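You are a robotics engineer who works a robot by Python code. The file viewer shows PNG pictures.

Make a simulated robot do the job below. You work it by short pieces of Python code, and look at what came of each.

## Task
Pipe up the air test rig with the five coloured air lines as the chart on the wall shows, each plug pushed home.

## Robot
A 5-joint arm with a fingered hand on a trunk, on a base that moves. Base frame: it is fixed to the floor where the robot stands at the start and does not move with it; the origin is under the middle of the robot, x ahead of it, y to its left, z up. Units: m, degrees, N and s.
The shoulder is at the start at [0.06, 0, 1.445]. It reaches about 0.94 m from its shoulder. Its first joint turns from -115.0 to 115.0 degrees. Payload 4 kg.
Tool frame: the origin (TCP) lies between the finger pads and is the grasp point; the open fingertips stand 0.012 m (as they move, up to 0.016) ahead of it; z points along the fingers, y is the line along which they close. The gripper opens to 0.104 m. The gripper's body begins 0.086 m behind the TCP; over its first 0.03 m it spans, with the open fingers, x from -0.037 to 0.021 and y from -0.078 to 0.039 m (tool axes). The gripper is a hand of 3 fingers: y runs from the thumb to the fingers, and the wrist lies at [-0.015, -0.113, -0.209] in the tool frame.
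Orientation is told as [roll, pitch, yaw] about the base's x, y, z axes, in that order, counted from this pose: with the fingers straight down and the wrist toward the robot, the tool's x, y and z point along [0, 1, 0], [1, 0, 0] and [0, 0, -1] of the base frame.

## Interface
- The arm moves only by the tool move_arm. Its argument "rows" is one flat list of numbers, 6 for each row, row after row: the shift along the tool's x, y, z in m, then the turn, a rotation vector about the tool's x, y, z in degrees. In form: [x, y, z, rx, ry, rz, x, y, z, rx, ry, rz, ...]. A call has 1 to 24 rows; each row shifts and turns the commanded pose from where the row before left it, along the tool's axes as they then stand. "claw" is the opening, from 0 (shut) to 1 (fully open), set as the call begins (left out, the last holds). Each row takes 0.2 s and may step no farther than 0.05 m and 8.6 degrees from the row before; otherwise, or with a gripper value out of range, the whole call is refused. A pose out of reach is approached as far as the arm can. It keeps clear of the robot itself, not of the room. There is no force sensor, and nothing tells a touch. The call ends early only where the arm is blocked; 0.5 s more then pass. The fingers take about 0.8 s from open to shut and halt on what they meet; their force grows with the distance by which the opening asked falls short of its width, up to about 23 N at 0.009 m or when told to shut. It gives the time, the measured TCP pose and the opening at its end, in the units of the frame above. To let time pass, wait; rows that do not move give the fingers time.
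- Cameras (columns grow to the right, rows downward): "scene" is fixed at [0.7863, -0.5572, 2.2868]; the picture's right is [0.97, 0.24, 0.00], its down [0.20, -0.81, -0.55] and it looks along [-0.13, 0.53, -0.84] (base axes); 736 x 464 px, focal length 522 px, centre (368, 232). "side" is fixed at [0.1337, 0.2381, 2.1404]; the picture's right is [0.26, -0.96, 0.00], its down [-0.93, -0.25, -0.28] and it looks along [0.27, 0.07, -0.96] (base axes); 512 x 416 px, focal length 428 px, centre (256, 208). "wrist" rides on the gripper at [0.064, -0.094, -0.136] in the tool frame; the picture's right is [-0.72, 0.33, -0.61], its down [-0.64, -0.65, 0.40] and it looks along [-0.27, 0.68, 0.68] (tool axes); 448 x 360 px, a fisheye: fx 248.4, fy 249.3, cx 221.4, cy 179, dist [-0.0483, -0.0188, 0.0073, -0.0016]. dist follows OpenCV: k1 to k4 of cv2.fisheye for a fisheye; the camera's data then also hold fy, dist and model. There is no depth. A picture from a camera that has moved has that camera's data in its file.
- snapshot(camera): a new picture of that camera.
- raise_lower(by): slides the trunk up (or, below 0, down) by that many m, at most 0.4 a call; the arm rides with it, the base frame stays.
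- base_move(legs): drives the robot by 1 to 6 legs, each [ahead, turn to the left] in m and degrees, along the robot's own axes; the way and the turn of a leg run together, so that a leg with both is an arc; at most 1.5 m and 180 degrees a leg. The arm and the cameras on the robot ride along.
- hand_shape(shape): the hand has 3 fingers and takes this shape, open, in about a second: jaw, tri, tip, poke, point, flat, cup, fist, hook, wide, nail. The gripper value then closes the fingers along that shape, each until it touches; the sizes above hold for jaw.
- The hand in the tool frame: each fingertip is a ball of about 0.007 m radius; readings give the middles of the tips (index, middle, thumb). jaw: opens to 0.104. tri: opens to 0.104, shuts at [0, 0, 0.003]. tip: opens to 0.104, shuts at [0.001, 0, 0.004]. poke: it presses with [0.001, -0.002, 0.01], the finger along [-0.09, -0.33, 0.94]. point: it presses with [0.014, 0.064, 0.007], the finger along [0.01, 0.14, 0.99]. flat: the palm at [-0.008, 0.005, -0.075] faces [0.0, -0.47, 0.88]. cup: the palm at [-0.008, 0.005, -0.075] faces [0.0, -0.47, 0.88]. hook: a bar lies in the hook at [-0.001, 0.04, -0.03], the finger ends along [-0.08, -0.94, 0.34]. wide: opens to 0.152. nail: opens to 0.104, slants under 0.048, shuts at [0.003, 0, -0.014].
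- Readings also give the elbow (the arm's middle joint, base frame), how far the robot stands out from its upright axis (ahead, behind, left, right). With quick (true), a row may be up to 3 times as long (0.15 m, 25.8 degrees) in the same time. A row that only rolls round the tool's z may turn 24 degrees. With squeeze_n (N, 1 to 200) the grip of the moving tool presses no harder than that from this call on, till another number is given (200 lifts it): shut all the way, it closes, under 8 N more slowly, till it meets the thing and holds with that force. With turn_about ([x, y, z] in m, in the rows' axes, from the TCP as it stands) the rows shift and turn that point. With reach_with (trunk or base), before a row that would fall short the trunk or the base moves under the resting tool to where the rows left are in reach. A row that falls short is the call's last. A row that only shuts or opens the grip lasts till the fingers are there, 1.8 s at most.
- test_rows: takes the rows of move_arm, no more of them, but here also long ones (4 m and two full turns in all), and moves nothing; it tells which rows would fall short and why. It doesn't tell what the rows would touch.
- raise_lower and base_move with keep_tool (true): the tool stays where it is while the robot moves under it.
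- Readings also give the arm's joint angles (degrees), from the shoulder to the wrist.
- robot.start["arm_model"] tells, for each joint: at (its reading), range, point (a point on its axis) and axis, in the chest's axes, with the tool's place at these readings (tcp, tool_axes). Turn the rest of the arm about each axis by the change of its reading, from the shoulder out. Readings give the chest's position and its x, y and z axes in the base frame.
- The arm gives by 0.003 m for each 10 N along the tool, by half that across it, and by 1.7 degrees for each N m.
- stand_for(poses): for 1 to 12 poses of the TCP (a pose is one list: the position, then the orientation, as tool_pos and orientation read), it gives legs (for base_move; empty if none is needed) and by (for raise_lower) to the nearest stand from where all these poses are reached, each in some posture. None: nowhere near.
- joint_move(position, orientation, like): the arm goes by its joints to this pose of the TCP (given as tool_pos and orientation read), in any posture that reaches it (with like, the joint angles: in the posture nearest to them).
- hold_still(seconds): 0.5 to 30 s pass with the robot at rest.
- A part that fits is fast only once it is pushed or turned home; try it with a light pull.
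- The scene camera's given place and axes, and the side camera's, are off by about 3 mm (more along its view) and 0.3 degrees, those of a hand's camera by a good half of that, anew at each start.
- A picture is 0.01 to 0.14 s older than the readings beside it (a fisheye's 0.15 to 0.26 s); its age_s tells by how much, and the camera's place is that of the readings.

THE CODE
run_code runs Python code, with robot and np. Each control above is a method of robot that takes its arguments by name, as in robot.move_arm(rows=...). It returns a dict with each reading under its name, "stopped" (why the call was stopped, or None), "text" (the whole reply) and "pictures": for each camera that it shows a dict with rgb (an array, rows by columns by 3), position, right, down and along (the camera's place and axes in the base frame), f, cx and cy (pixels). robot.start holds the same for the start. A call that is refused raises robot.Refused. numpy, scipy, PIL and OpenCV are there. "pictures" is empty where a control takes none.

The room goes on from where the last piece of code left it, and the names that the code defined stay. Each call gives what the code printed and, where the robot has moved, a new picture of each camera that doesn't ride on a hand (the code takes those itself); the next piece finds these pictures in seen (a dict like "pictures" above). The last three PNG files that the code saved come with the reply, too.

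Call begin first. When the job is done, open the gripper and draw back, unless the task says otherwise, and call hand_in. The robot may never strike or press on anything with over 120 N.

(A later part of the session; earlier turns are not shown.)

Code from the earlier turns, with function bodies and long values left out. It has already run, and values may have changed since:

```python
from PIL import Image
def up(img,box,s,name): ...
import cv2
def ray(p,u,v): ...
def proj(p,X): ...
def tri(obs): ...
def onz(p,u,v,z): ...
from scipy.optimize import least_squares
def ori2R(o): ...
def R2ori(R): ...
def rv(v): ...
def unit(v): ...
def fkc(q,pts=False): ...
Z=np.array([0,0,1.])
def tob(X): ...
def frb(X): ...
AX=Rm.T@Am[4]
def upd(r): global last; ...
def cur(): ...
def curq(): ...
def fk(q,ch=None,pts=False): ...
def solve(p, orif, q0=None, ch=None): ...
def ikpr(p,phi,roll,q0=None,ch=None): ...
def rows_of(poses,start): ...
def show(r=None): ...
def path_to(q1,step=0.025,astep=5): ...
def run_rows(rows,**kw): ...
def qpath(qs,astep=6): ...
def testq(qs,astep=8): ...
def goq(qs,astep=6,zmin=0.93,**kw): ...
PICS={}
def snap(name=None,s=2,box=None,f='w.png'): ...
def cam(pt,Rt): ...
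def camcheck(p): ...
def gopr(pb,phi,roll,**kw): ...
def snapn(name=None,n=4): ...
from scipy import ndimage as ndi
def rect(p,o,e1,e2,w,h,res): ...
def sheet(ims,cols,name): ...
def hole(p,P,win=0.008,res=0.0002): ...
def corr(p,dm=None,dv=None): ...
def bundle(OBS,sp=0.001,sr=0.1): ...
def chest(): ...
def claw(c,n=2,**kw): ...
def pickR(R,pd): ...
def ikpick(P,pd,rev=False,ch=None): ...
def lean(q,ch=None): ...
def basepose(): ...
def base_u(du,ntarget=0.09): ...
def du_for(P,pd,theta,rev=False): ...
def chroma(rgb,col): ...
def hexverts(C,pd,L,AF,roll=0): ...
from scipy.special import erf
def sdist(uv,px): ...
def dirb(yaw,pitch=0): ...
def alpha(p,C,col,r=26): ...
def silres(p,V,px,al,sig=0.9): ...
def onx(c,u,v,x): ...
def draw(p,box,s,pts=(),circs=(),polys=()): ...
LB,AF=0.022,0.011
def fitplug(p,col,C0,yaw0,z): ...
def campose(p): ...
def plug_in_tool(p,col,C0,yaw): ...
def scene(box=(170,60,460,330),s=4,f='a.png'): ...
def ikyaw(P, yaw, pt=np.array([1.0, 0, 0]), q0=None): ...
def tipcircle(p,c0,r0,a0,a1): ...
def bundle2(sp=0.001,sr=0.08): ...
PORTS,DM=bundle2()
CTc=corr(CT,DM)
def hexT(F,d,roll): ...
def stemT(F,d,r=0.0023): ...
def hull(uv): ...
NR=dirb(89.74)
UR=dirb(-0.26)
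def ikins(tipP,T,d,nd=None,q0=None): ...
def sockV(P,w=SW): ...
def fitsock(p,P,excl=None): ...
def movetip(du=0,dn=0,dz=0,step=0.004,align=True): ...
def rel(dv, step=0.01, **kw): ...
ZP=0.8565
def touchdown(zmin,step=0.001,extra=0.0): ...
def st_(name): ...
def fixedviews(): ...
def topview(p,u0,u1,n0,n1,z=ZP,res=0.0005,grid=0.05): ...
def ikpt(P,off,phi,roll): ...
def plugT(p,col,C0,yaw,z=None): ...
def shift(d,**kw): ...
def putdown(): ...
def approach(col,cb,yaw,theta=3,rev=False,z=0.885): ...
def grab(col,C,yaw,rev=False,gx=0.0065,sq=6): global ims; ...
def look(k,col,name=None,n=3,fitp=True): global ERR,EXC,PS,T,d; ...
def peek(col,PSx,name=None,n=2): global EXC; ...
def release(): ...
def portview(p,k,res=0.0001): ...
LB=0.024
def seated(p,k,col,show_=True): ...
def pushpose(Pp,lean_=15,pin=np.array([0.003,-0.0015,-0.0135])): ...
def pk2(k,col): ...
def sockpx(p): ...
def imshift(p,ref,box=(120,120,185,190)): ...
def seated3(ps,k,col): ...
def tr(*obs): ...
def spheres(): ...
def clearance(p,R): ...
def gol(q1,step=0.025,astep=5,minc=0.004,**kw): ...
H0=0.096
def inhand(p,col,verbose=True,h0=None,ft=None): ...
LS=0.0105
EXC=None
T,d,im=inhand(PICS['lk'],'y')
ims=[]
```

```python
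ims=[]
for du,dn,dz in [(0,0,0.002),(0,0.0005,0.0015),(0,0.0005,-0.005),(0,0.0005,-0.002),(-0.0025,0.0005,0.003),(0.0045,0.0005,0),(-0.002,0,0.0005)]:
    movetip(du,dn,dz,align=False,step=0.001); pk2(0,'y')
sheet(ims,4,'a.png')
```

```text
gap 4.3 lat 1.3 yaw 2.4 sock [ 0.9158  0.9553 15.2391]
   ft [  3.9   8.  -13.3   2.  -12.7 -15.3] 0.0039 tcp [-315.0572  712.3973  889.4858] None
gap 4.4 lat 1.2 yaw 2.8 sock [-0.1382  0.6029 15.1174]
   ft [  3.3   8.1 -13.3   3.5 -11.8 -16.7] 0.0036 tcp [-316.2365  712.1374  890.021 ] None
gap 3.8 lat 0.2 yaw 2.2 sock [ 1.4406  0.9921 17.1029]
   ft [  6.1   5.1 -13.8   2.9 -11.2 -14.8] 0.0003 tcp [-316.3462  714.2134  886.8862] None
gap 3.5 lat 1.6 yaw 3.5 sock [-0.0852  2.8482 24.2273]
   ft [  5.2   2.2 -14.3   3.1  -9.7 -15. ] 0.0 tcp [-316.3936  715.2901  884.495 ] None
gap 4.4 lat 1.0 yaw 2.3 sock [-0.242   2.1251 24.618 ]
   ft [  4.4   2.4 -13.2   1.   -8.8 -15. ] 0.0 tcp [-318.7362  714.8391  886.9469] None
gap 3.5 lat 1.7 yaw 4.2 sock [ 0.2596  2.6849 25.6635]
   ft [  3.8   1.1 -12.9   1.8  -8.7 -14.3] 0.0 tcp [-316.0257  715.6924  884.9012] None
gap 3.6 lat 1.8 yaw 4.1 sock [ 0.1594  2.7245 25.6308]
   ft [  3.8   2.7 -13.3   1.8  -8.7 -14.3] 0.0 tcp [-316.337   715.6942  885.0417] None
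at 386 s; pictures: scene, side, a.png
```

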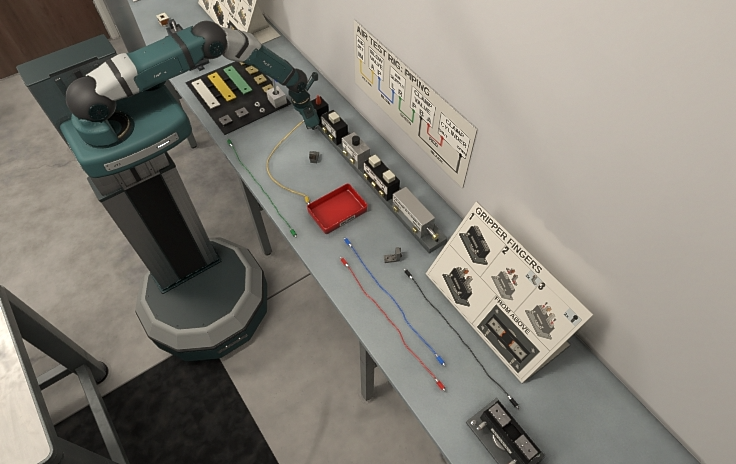

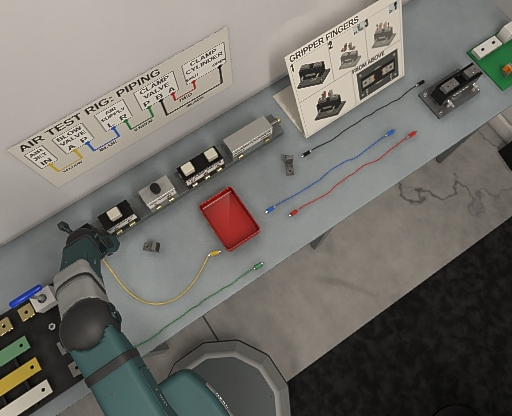

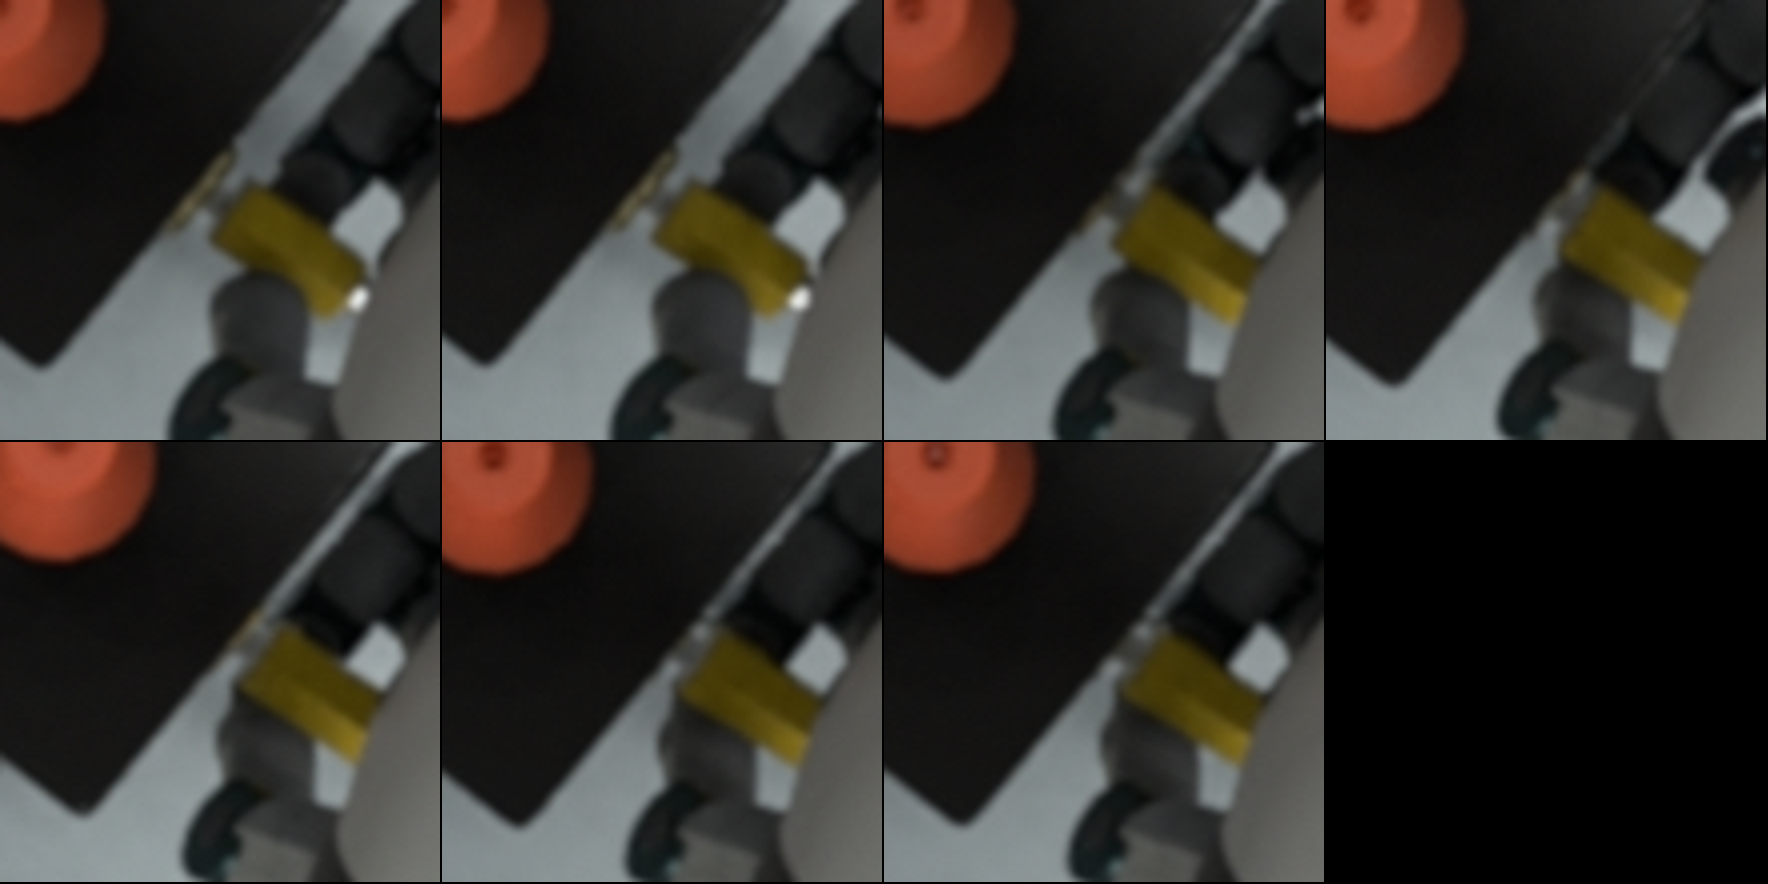

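```python
claw(0.24,n=3,squeeze_n=200); movetip(0,-0.008,0.003,align=False); R=cur()[1]
rel(-0.004*NR-0.012*R[:,2],step=0.005); rel(-0.012*NR-0.025*R[:,2]+0.01*Z,step=0.01)
gopr([-0.295,0.665,0.95],180,90); upd(robot.hold_still(seconds=0.5)); pa=snapn('s1')
gopr([-0.17,0.655,0.97],182,30); upd(robot.hold_still(seconds=0.5)); pb_=snapn('s2')
sheet(seated3([pa,pb_],0,'y')+[cv2.resize(portview(pa,0),(630,630))],3,'a.png'); up(pb_['rgb'],(0,0,448,360),2,'w.png')
```

```text
clear (0.045, 's1', 14) t 392.3 stop None tcp(b) [-0.2959  0.6658  0.9509] ori [-0.4, 37.0, -42.7] open 0.0265 q [-88.   64.7  80.7  34.6  90.1] base [-0.3378  0.0873] -40.3 chestz 1.3493
clear (0.0289, 'sup', 14) t 396.3 stop None tcp(b) [-0.1658  0.6546  0.9683] ori [-1.7, 38.9, 4.5] open 0.0265 q [-75.6  68.6  67.7  45.7  29.8] base [-0.3378  0.0873] -40.3 chestz 1.3493
gap 4.8 yaw 0.8 pitch -0.3 [-0.0434 -0.0068]
at 397 s; pictures: scene, side, a.png, w.png
```

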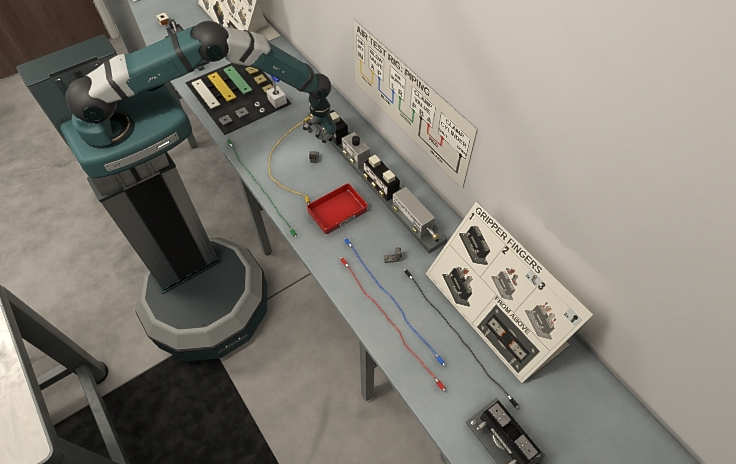

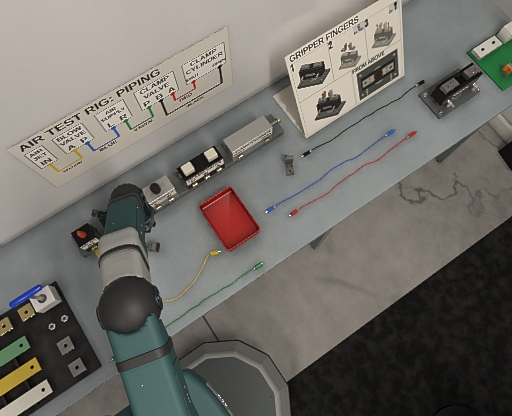

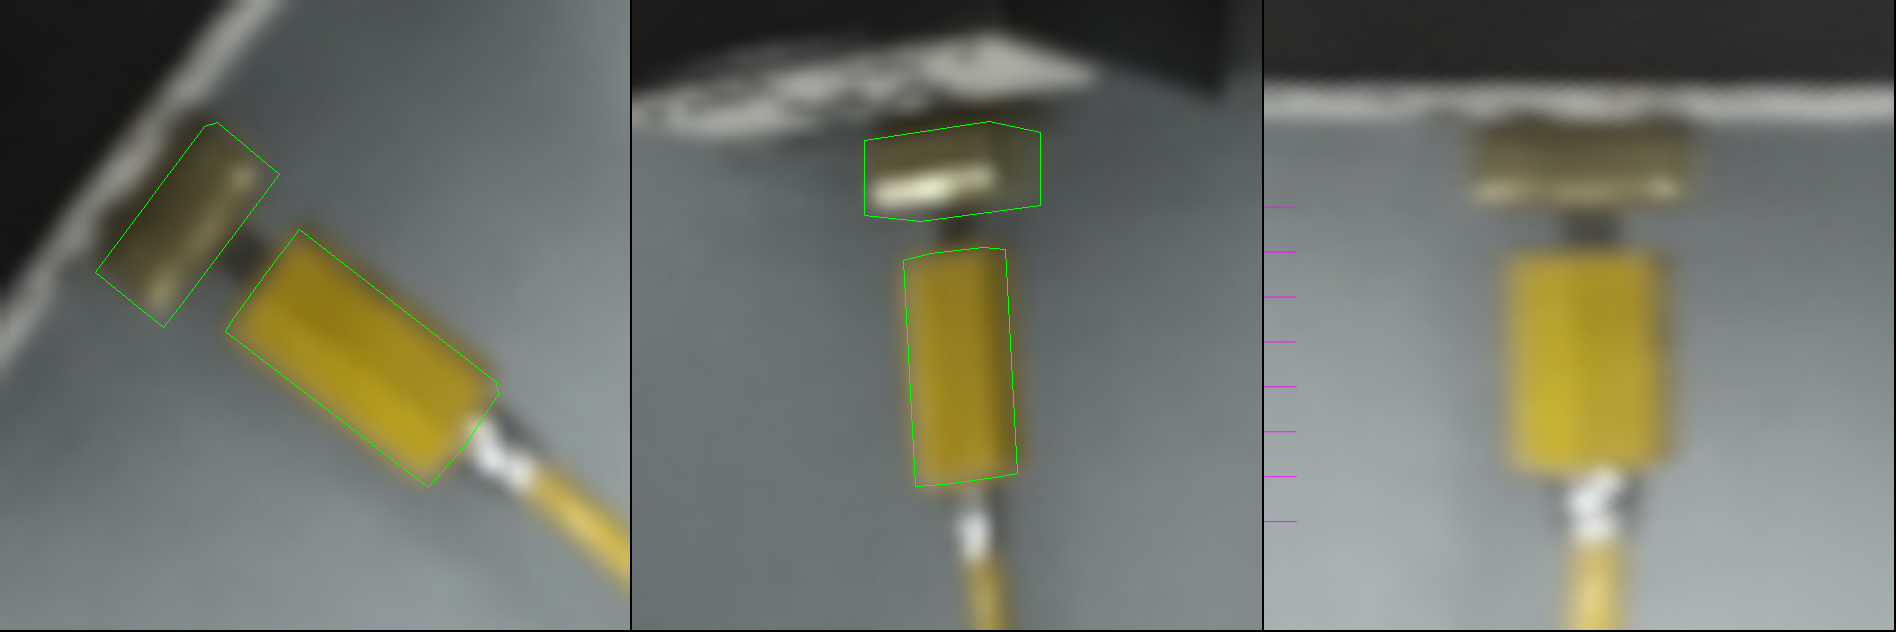

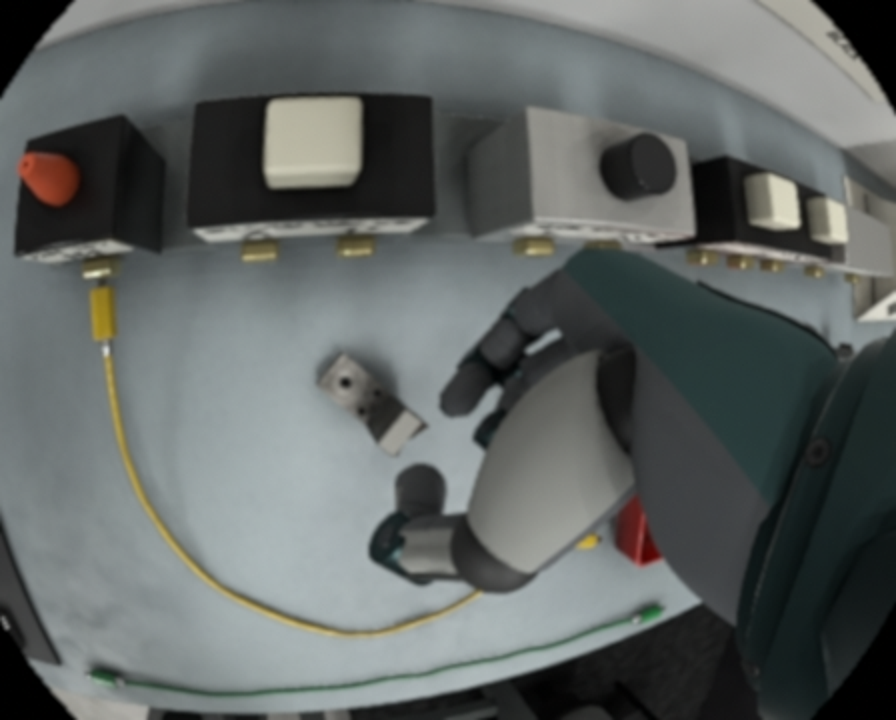

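```python
gopr([-0.29,0.655,0.96],170,88); upd(robot.hold_still(seconds=0.5))
p=snapn('s4'); Cc,pd,Ps=seated(p,0,'y'); t,R=campose(p); OFFS=t-fk(curq())[0]
Pf=Cc-pd*(LB/2+0.005)-OFFS
q,d,T=pushpose(Pf,10); R=fk(q)[1]
gol(pushpose(Pf-0.03*R[:,2],10)[0],step=0.012); gol(pushpose(Pf,10)[0],step=0.008); upd(robot.hold_still(seconds=0.5))
ims=[]; Cc,pd,Ps=pk2(0,'y'); t,R=campose(PICS['pp']); e=Cc-pd*(LB/2+0.005)-(t+R@T); print('pin err',tob(e))
movetip(e@UR,e@NR,e[2],align=False)
claw(0.0,n=1,squeeze_n=10); upd(robot.hold_still(seconds=0.5)); pk2(0,'y')
for i in range(5):
    movetip(0,0.002,0.0003,align=False); pk2(0,'y')
sheet(ims,4,'a.png')
```

```text
clear (0.0315, 'sup', 14) t 400.3 stop None tcp(b) [-0.2929  0.6539  0.9622] ori [11.9, 36.0, -33.7] open 0.0265 q [-87.6  58.6  94.2  17.2  88.1] base [-0.3378  0.0873] -40.3 chestz 1.3493
gap 5.9 lat -0.3 yaw 1.9 sock [ 1.4678  1.5998 16.3294]
clear (0.0217, 's1', 14) t 402.1 stop None tcp(b) [-0.297   0.6944  0.9155] ori [11.8, 36.0, -33.7] open 0.0265 q [-88.1  69.1  80.1  21.   88.5] base [-0.3378  0.0873] -40.3 chestz 1.3493
clear (0.0192, 's1', 14) t 403.4 stop None tcp(b) [-0.3137  0.6943  0.8941] ori [12.7, 36.4, -33.0] open 0.0265 q [-89.8  72.5  77.6  19.4  90.2] base [-0.3378  0.0873] -40.3 chestz 1.3493
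gap 5.0 lat -0.1 yaw 1.6 sock [ 0.6851  0.6902 16.396 ]
   ft [  2.7  20.2 -14.    2.9 -21.  -16. ] 0.0265 tcp [-312.1731  696.2434  892.0347] None
pin err [-0.0008  0.0008  0.0004]
gap 5.3 lat -1.0 yaw -2.5 sock [ 1.7214 -0.4404 16.5455]
   ft [  4.3   7.4 -12.7   1.6 -12.3 -15.2] 0.0021 tcp [-310.446   696.0144  895.0802] None
gap 5.0 lat -1.3 yaw -2.8 sock [ 0.834   0.7268 15.9113]
   ft [  5.1   7.1 -11.9   2.5 -12.4 -16.4] 0.002 tcp [-312.3052  696.737   893.0687] None
gap 5.0 lat -1.3 yaw -2.5 sock [ 0.6956  1.0443 16.1617]
   ft [  5.1   7.1 -11.9   2.5 -11.9 -16.5] 0.0021 tcp [-312.4465  697.6353  892.9619] None
gap 4.9 lat -1.1 yaw -2.4 sock [ 0.6063  0.9591 16.1559]
   ft [  5.1   7.1 -11.9   2.5 -11.9 -16.5] 0.0021 tcp [-312.2444  698.0912  893.1895] None
gap 4.7 lat -1.1 yaw -2.8 sock [ 1.5228 -0.1045 16.4532]
   ft [  5.1   7.1 -11.9   1.4 -12.9 -16.5] 0.0021 tcp [-311.4053  698.1649  894.9347] None
gap 4.4 lat -1.2 yaw -3.1 sock [ 1.1591 -0.1848 16.2908]
   ft [  5.1   7.1 -11.9   0.7 -11.9 -14.3] 0.0021 tcp [-311.8588  699.0218  894.0648] None
at 412 s; pictures: scene, side, a.png
```

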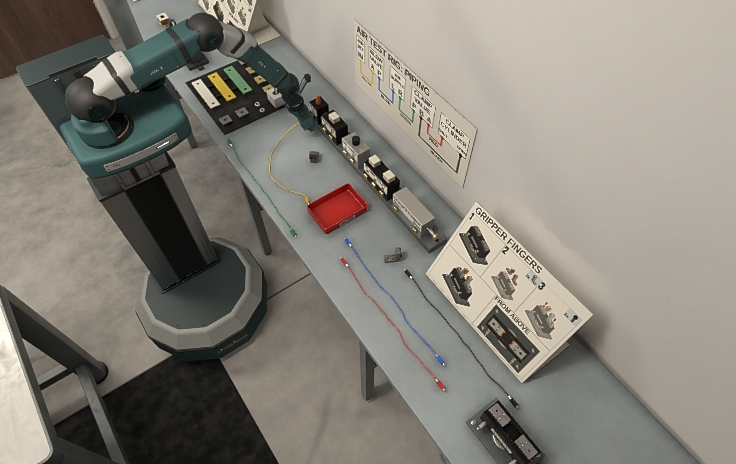

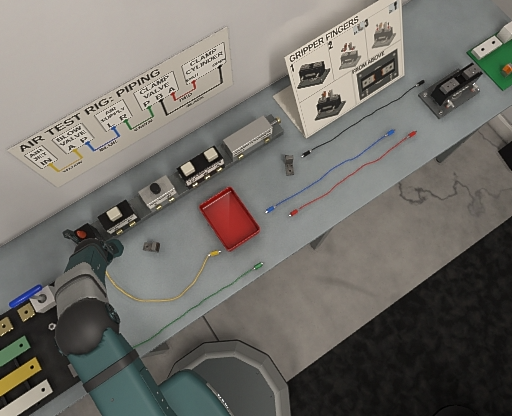

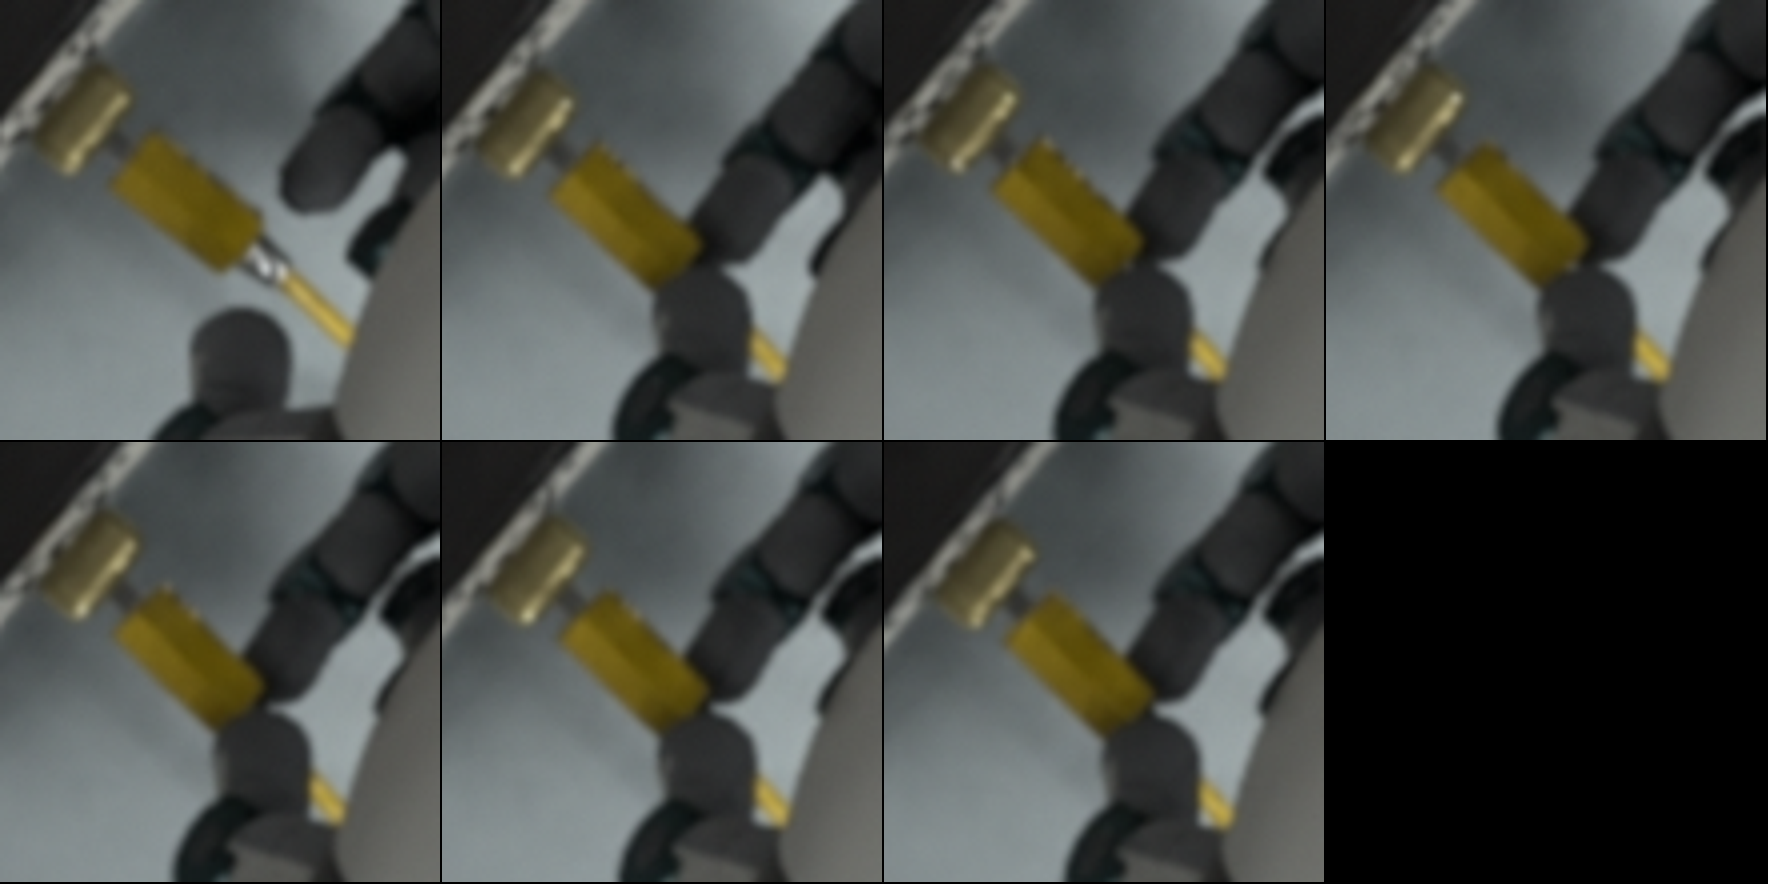

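```python
ims=[]
for du,dn,dz in [(0.002,-0.003,0),(0,0,-0.002),(0,0.002,0),(0,-0.002,-0.002),(0,0.002,0),(0,-0.002,0.006),(0,0.002,0),(0,-0.007,-0.003)]:
    movetip(du,dn,dz,align=False,step=0.001); pk2(0,'y')
sheet(ims,4,'a.png')
```

```text
gap 4.4 lat -1.2 yaw -1.4 sock [ 0.1345  0.3774 16.4365]
   ft [  5.1   7.1 -11.9   0.7 -11.9 -14.3] 0.002 tcp [-312.0071  699.4539  894.5536] None
gap 4.1 lat -1.0 yaw -0.4 sock [ 1.6057 -0.6717 16.3231]
   ft [  5.1   7.1 -11.9   0.7 -11.9 -14.3] 0.002 tcp [-309.8798  698.6393  891.9059] None
gap 3.9 lat -1.0 yaw -0.3 sock [ 1.3666  0.7358 16.3211]
   ft [  5.1   7.1 -11.9  -0.1 -11.4 -14.9] 0.0021 tcp [-310.158   700.4691  891.9586] None
gap 3.9 lat -0.9 yaw -0.0 sock [ 1.3095 -0.3389 16.2203]
   ft [  5.1   7.1 -11.9   1.4 -12.6 -14.4] 0.0021 tcp [-310.0746  699.0543  889.8266] None
gap 3.8 lat -1.1 yaw -0.1 sock [ 0.0894 -0.1733 16.5426]
   ft [  5.1   7.1 -11.9  -0.1 -11.8 -15.1] 0.0021 tcp [-311.4601  699.694   891.9707] None
gap 3.1 lat -0.7 yaw -0.8 sock [ 1.6917  0.4024 16.2858]
   ft [  5.1   7.1 -11.9   0.4 -11.5 -15.5] 0.0016 tcp [-309.507   700.1403  896.5837] None
gap 2.2 lat -1.0 yaw -0.6 sock [ 0.6843  1.3286 15.8401]
   ft [  5.1   7.1 -11.9   0.4 -11.5 -15.5] 0.0016 tcp [-310.5753  701.8429  896.9963] None
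gap 2.3 lat -0.8 yaw -0.3 sock [ 1.2632  0.1849 16.4234]
   ft [  5.1   7.1 -11.9   3.4 -12.  -15.4] 0.0016 tcp [-309.8968  698.5398  894.2664] None
at 424 s; pictures: scene, side, a.png
```

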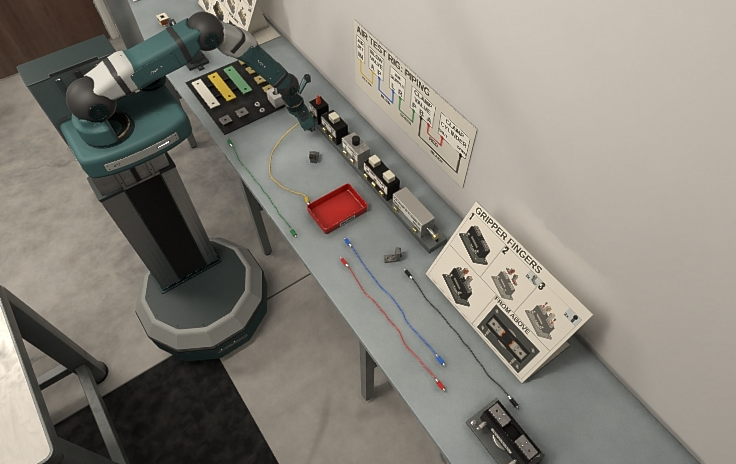

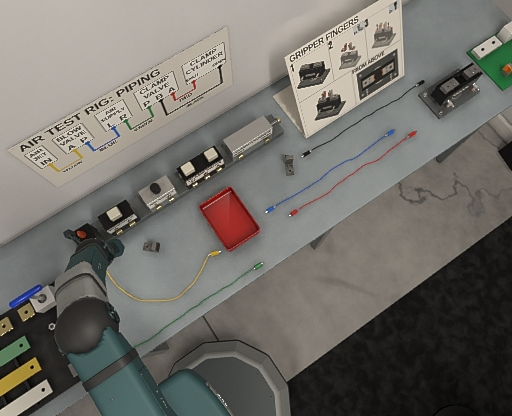

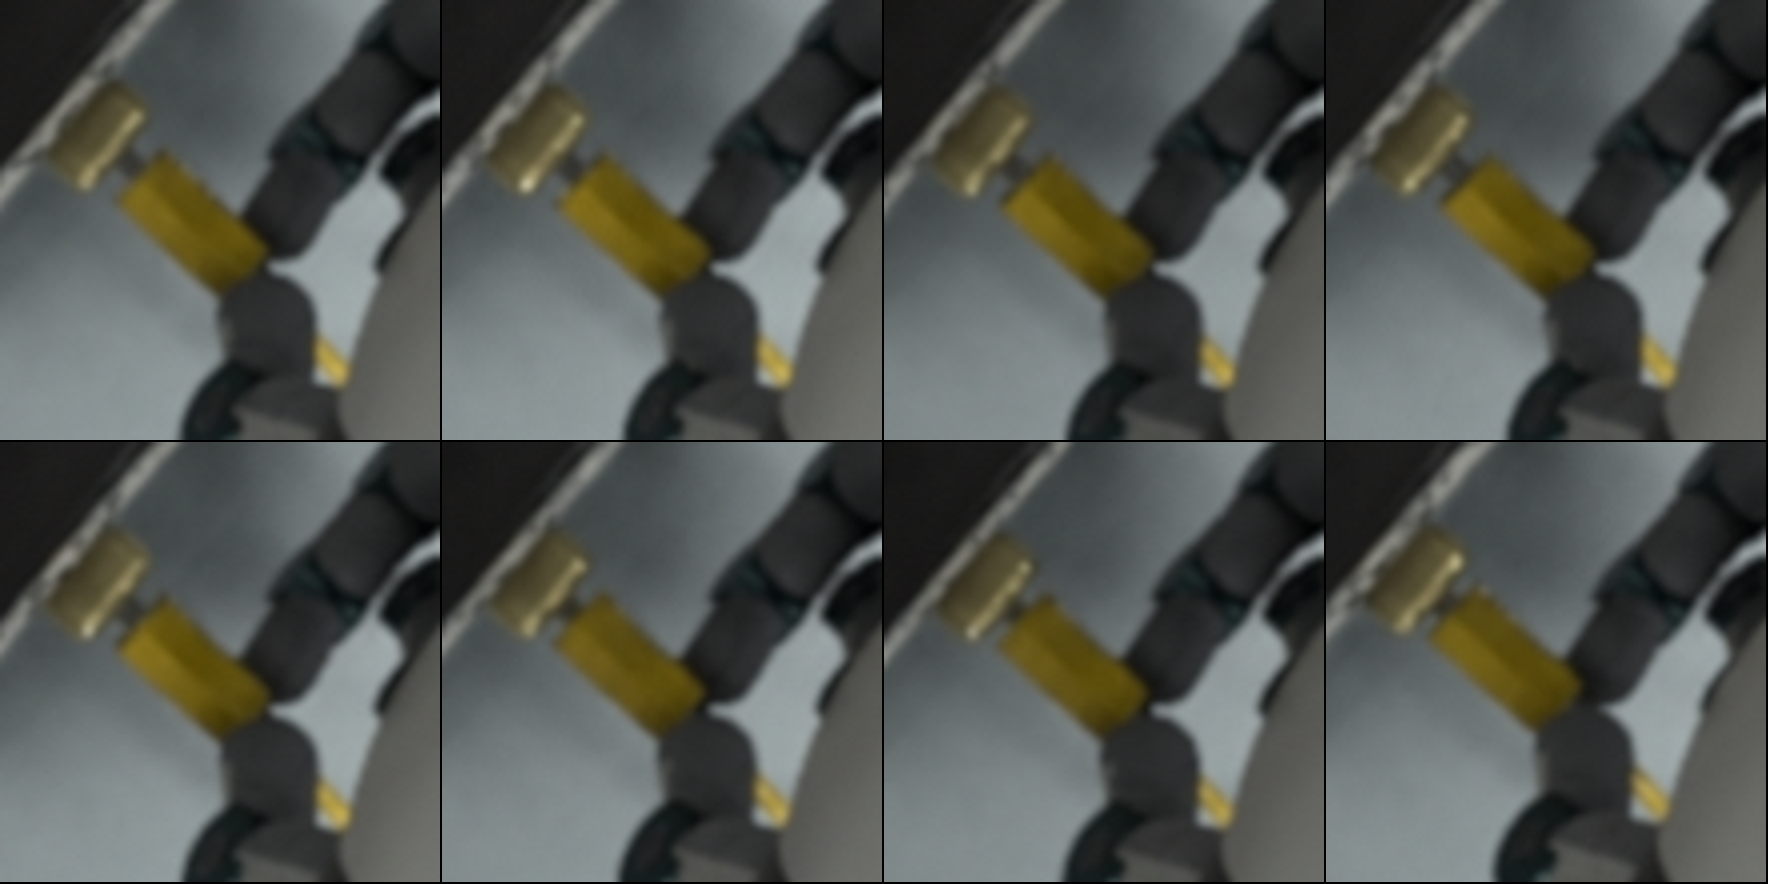

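```python
ims=[]
for du,dn,dz in [(0,0.004,0.003),(0,0.003,0),(0,0.001,0.0015),(0,0.001,-0.003),(0,0.001,0.003),(0,0.001,0.0015)]:
    movetip(du,dn,dz,align=False,step=0.001); pk2(0,'y')
sheet(ims,3,'a.png')
```

```text
gap 2.0 lat -1.0 yaw -0.3 sock [ 0.4035  0.8138 16.4061]
   ft [  5.1   7.1 -11.9   2.7 -12.3 -16. ] 0.0017 tcp [-311.1974  699.5067  895.6023] None
gap 1.7 lat -0.9 yaw 0.1 sock [ 0.8037  0.5408 16.5233]
   ft [  5.1   7.1 -11.9   1.4 -12.2 -16. ] 0.0017 tcp [-310.4662  700.5318  896.0528] None
gap 1.1 lat -1.0 yaw -0.1 sock [ 1.2717  1.1888 16.4761]
   ft [  4.4   7.3 -12.    1.4 -12.2 -16. ] 0.0018 tcp [-310.1815  702.1558  897.7141] None
gap -0.0 lat -0.8 yaw 0.9 sock [ 0.3875  0.9472 16.9137]
   ft [  4.6   7.2 -12.3   0.2 -11.7 -15.7] 0.0019 tcp [-310.4082  702.8059  894.3889] None
gap 0.1 lat -0.7 yaw 0.9 sock [ 1.4067  0.7587 16.811 ]
   ft [  5.    7.6 -11.7   0.2 -11.7 -15.7] 0.0019 tcp [-309.5058  702.5799  895.5078] None
gap 0.1 lat -0.9 yaw 0.9 sock [ 0.7778  0.1837 16.8122]
   ft [  5.    7.6 -11.7   0.2 -11.7 -15.7] 0.002 tcp [-310.0641  702.7683  895.7691] None
at 432 s; pictures: scene, side, a.png
```

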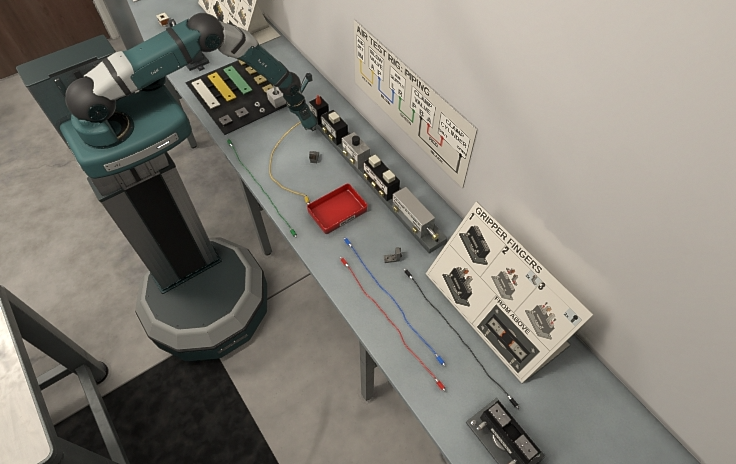

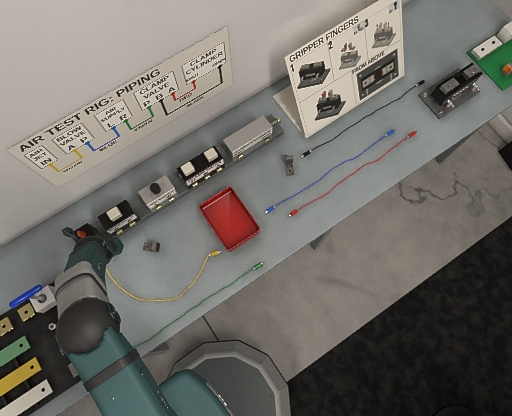

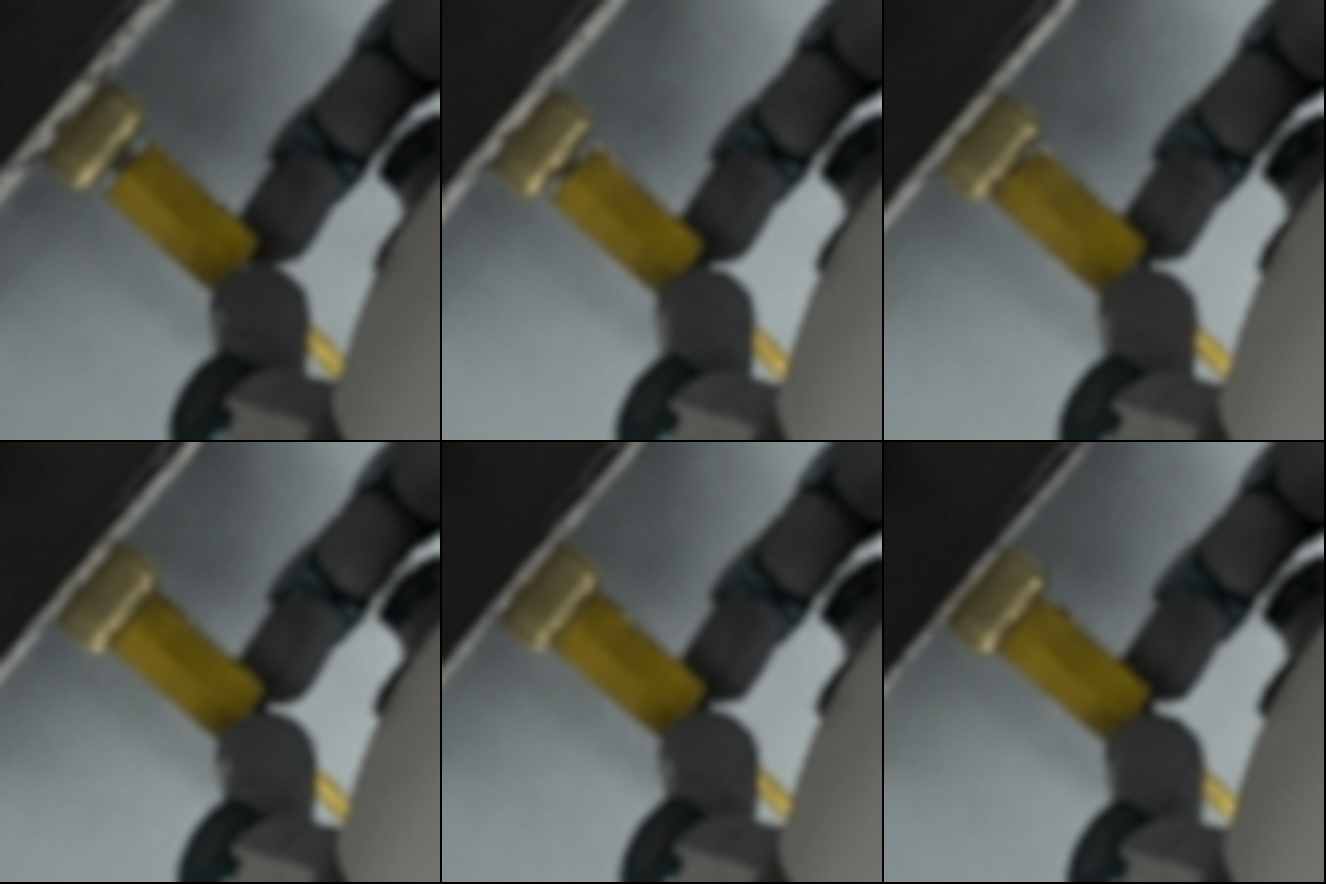

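```python
ims=[]
for du,dn,dz in [(0,-0.0075,-0.0025),(0,-0.002,0),(0,-0.0015,0)]:
    movetip(du,dn,dz,align=False,step=0.002); pk2(0,'y')
movetip(0,0.003,0,align=False)
release()
def check(k,col):
    u=tob(PORTS[k])[0]; q,e=ikyaw(frb([u+0.008,0.666,0.95]),90); gol(q); upd(robot.hold_still(seconds=0.5)); p=snapn('chk%d'%k); seated(p,k,col); return portview(p,k)
a=check(0,'y'); sheet(ims+[cv2.resize(a,(440,440))],4,'a.png')
Sx,Dx=fixedviews(); Image.fromarray(topview(Dx,-0.6,0.3,0.35,0.85,res=0.0008)).save('b.png')
```

```text
gap 0.6 lat -0.8 yaw 1.0 sock [ 1.1091  0.8379 16.483 ]
   ft [  5.    7.6 -11.7   1.9 -11.6 -15.9] 0.002 tcp [-309.5512  701.918   897.4575] None
gap 0.5 lat -0.6 yaw 1.5 sock [ 1.0559  0.7932 16.6598]
   ft [  5.    7.6 -11.7   3.5 -11.1 -15.9] 0.0019 tcp [-309.6381  700.2744  896.3678] None
gap 0.6 lat -0.7 yaw 1.9 sock [ 0.0921  1.3422 16.4697]
   ft [  5.3   5.8 -12.3   4.1 -10.6 -16.1] 0.0009 tcp [-310.6218  698.9956  897.0918] None
clear (0.0486, 's1', 14) t 441.2 stop None tcp(b) [-0.3013  0.6646  0.9473] ori [-0.9, 36.9, -41.2] open 0.0233 q [-88.5  65.2  79.7  35.4  88.9] base [-0.3379  0.0872] -40.3 chestz 1.3478
gap 0.8 lat -0.3 yaw 1.2 sock [ 2.0499 -0.1396 16.726 ]
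at 442 s; pictures: scene, side, a.png, b.png
```

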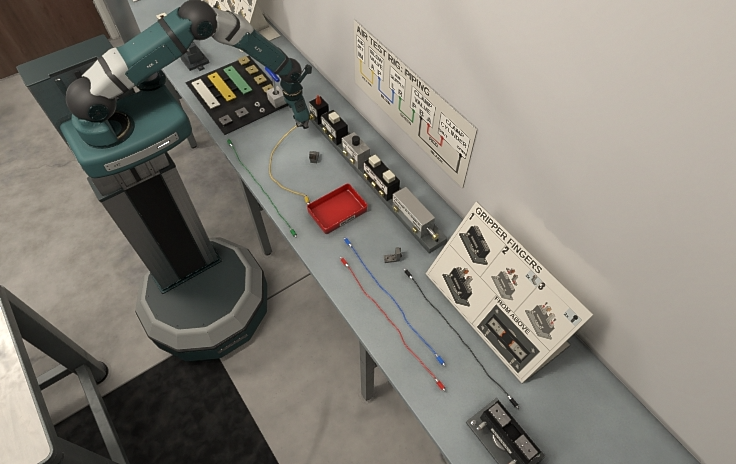

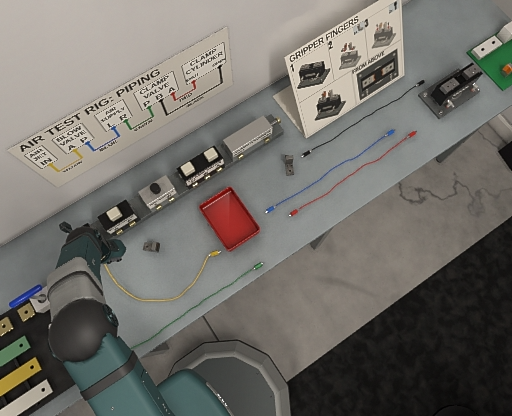

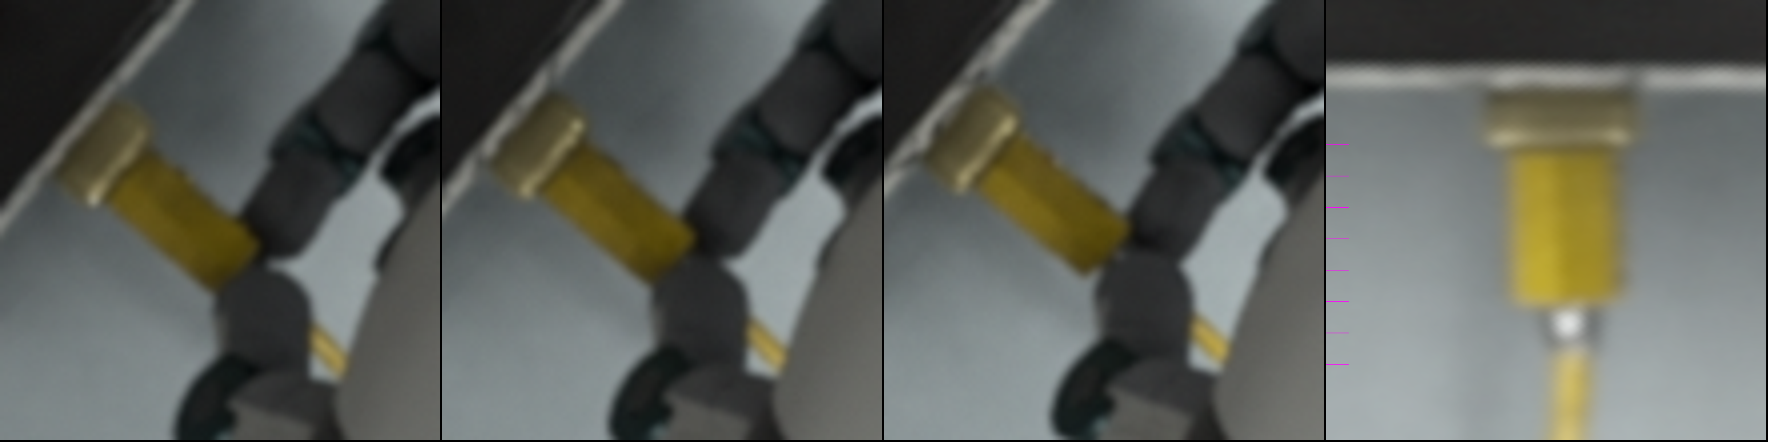

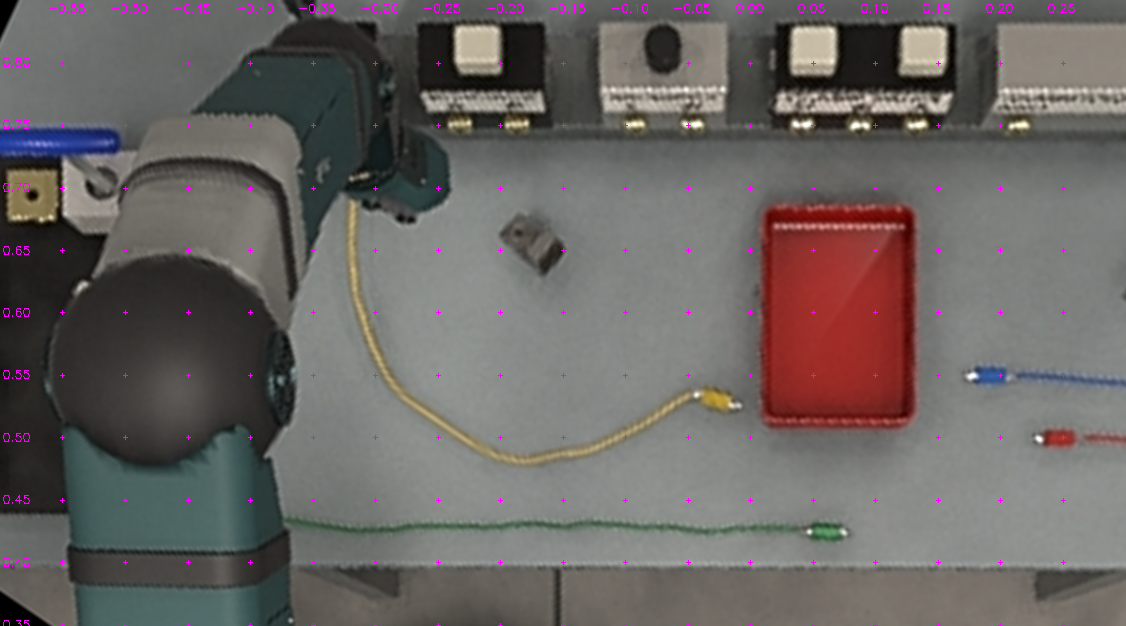

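```python
def approach(col,cb,yaw,theta=8,rev=False,z=0.885):
    P=frb(list(cb)+[z]); du=du_for(P,dirb(yaw),theta,rev); print('du',du)
    if abs(du)>0.012: base_u(du)
    q,e=ikpick(P-0.012*dirb(yaw)+0.07*Z,dirb(yaw),rev); print(q,e,lean(q)); gol(q)
    q,e=ikpick(P-0.012*dirb(yaw),dirb(yaw),rev); gol(q); upd(robot.hold_still(seconds=0.5))
    p=snapn('ap'); C,yw,t,im=plugT(p,col,frb(list(cb)+[ZP]),yaw); up(p['rgb'],(0,0,448,360),2,'w.png')
    Image.fromarray(draw(p,(120,170,250,290),6,polys=[hull(proj(corr(p,DM),hexverts(C,dirb(yw),LB,AF)))])).save('a.png')
    return C,yw
gopr([-0.2,0.56,0.99],190,120)
claw(0.25)
C,yaw=approach('y',[-0.027,0.532],-14,theta=-6,rev=True)
```

```text
clear (0.0602, 'br1', 14) t 444.0 stop None tcp(b) [-0.1982  0.5613  0.9914] ori [-10.2, 31.6, -88.4] open 0.0233 q [-77.3  51.4 101.5  36.8 119.5] base [-0.3379  0.0872] -40.3 chestz 1.3478
du 0.06718399934097999
t 445.8 stop None tcp(b) [-0.1308  0.5622  0.9901] ori [-10.4, 31.5, -88.4] open 0.026 q [-77.3  51.5 101.4  36.8 119.4] base [-0.2695  0.0908] -40.5 chestz 1.3477
[-69.7016  71.4595  69.4438  76.3684 172.    ] 0.006238233059958439 -4.831448782374643
clear (0.0842, 'tray', 1) t 449.1 stop None tcp(b) [-0.039   0.5331  0.9555] ori [-4.8, -0.3, -144.2] open 0.026 q [-69.6  71.5  69.5  76.3 171.9] base [-0.2696  0.0908] -40.5 chestz 1.3469
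clear (0.0288, 'tray', 16) t 450.3 stop None tcp(b) [-0.0399  0.5357  0.8873] ori [-4.8, -0.5, -144.2] open 0.026 q [-69.7  82.3  60.   75.2 172. ] base [-0.2696  0.0908] -40.5 chestz 1.3469
plug(b) [-0.0262  0.5324  0.8565] yaw -17.6 cost 18.1 in tool [ 0.0158 -0.0003  0.0282] [ 0.9943  0.0672 -0.0835]
at 451 s; pictures: scene, side, w.png, a.png
```

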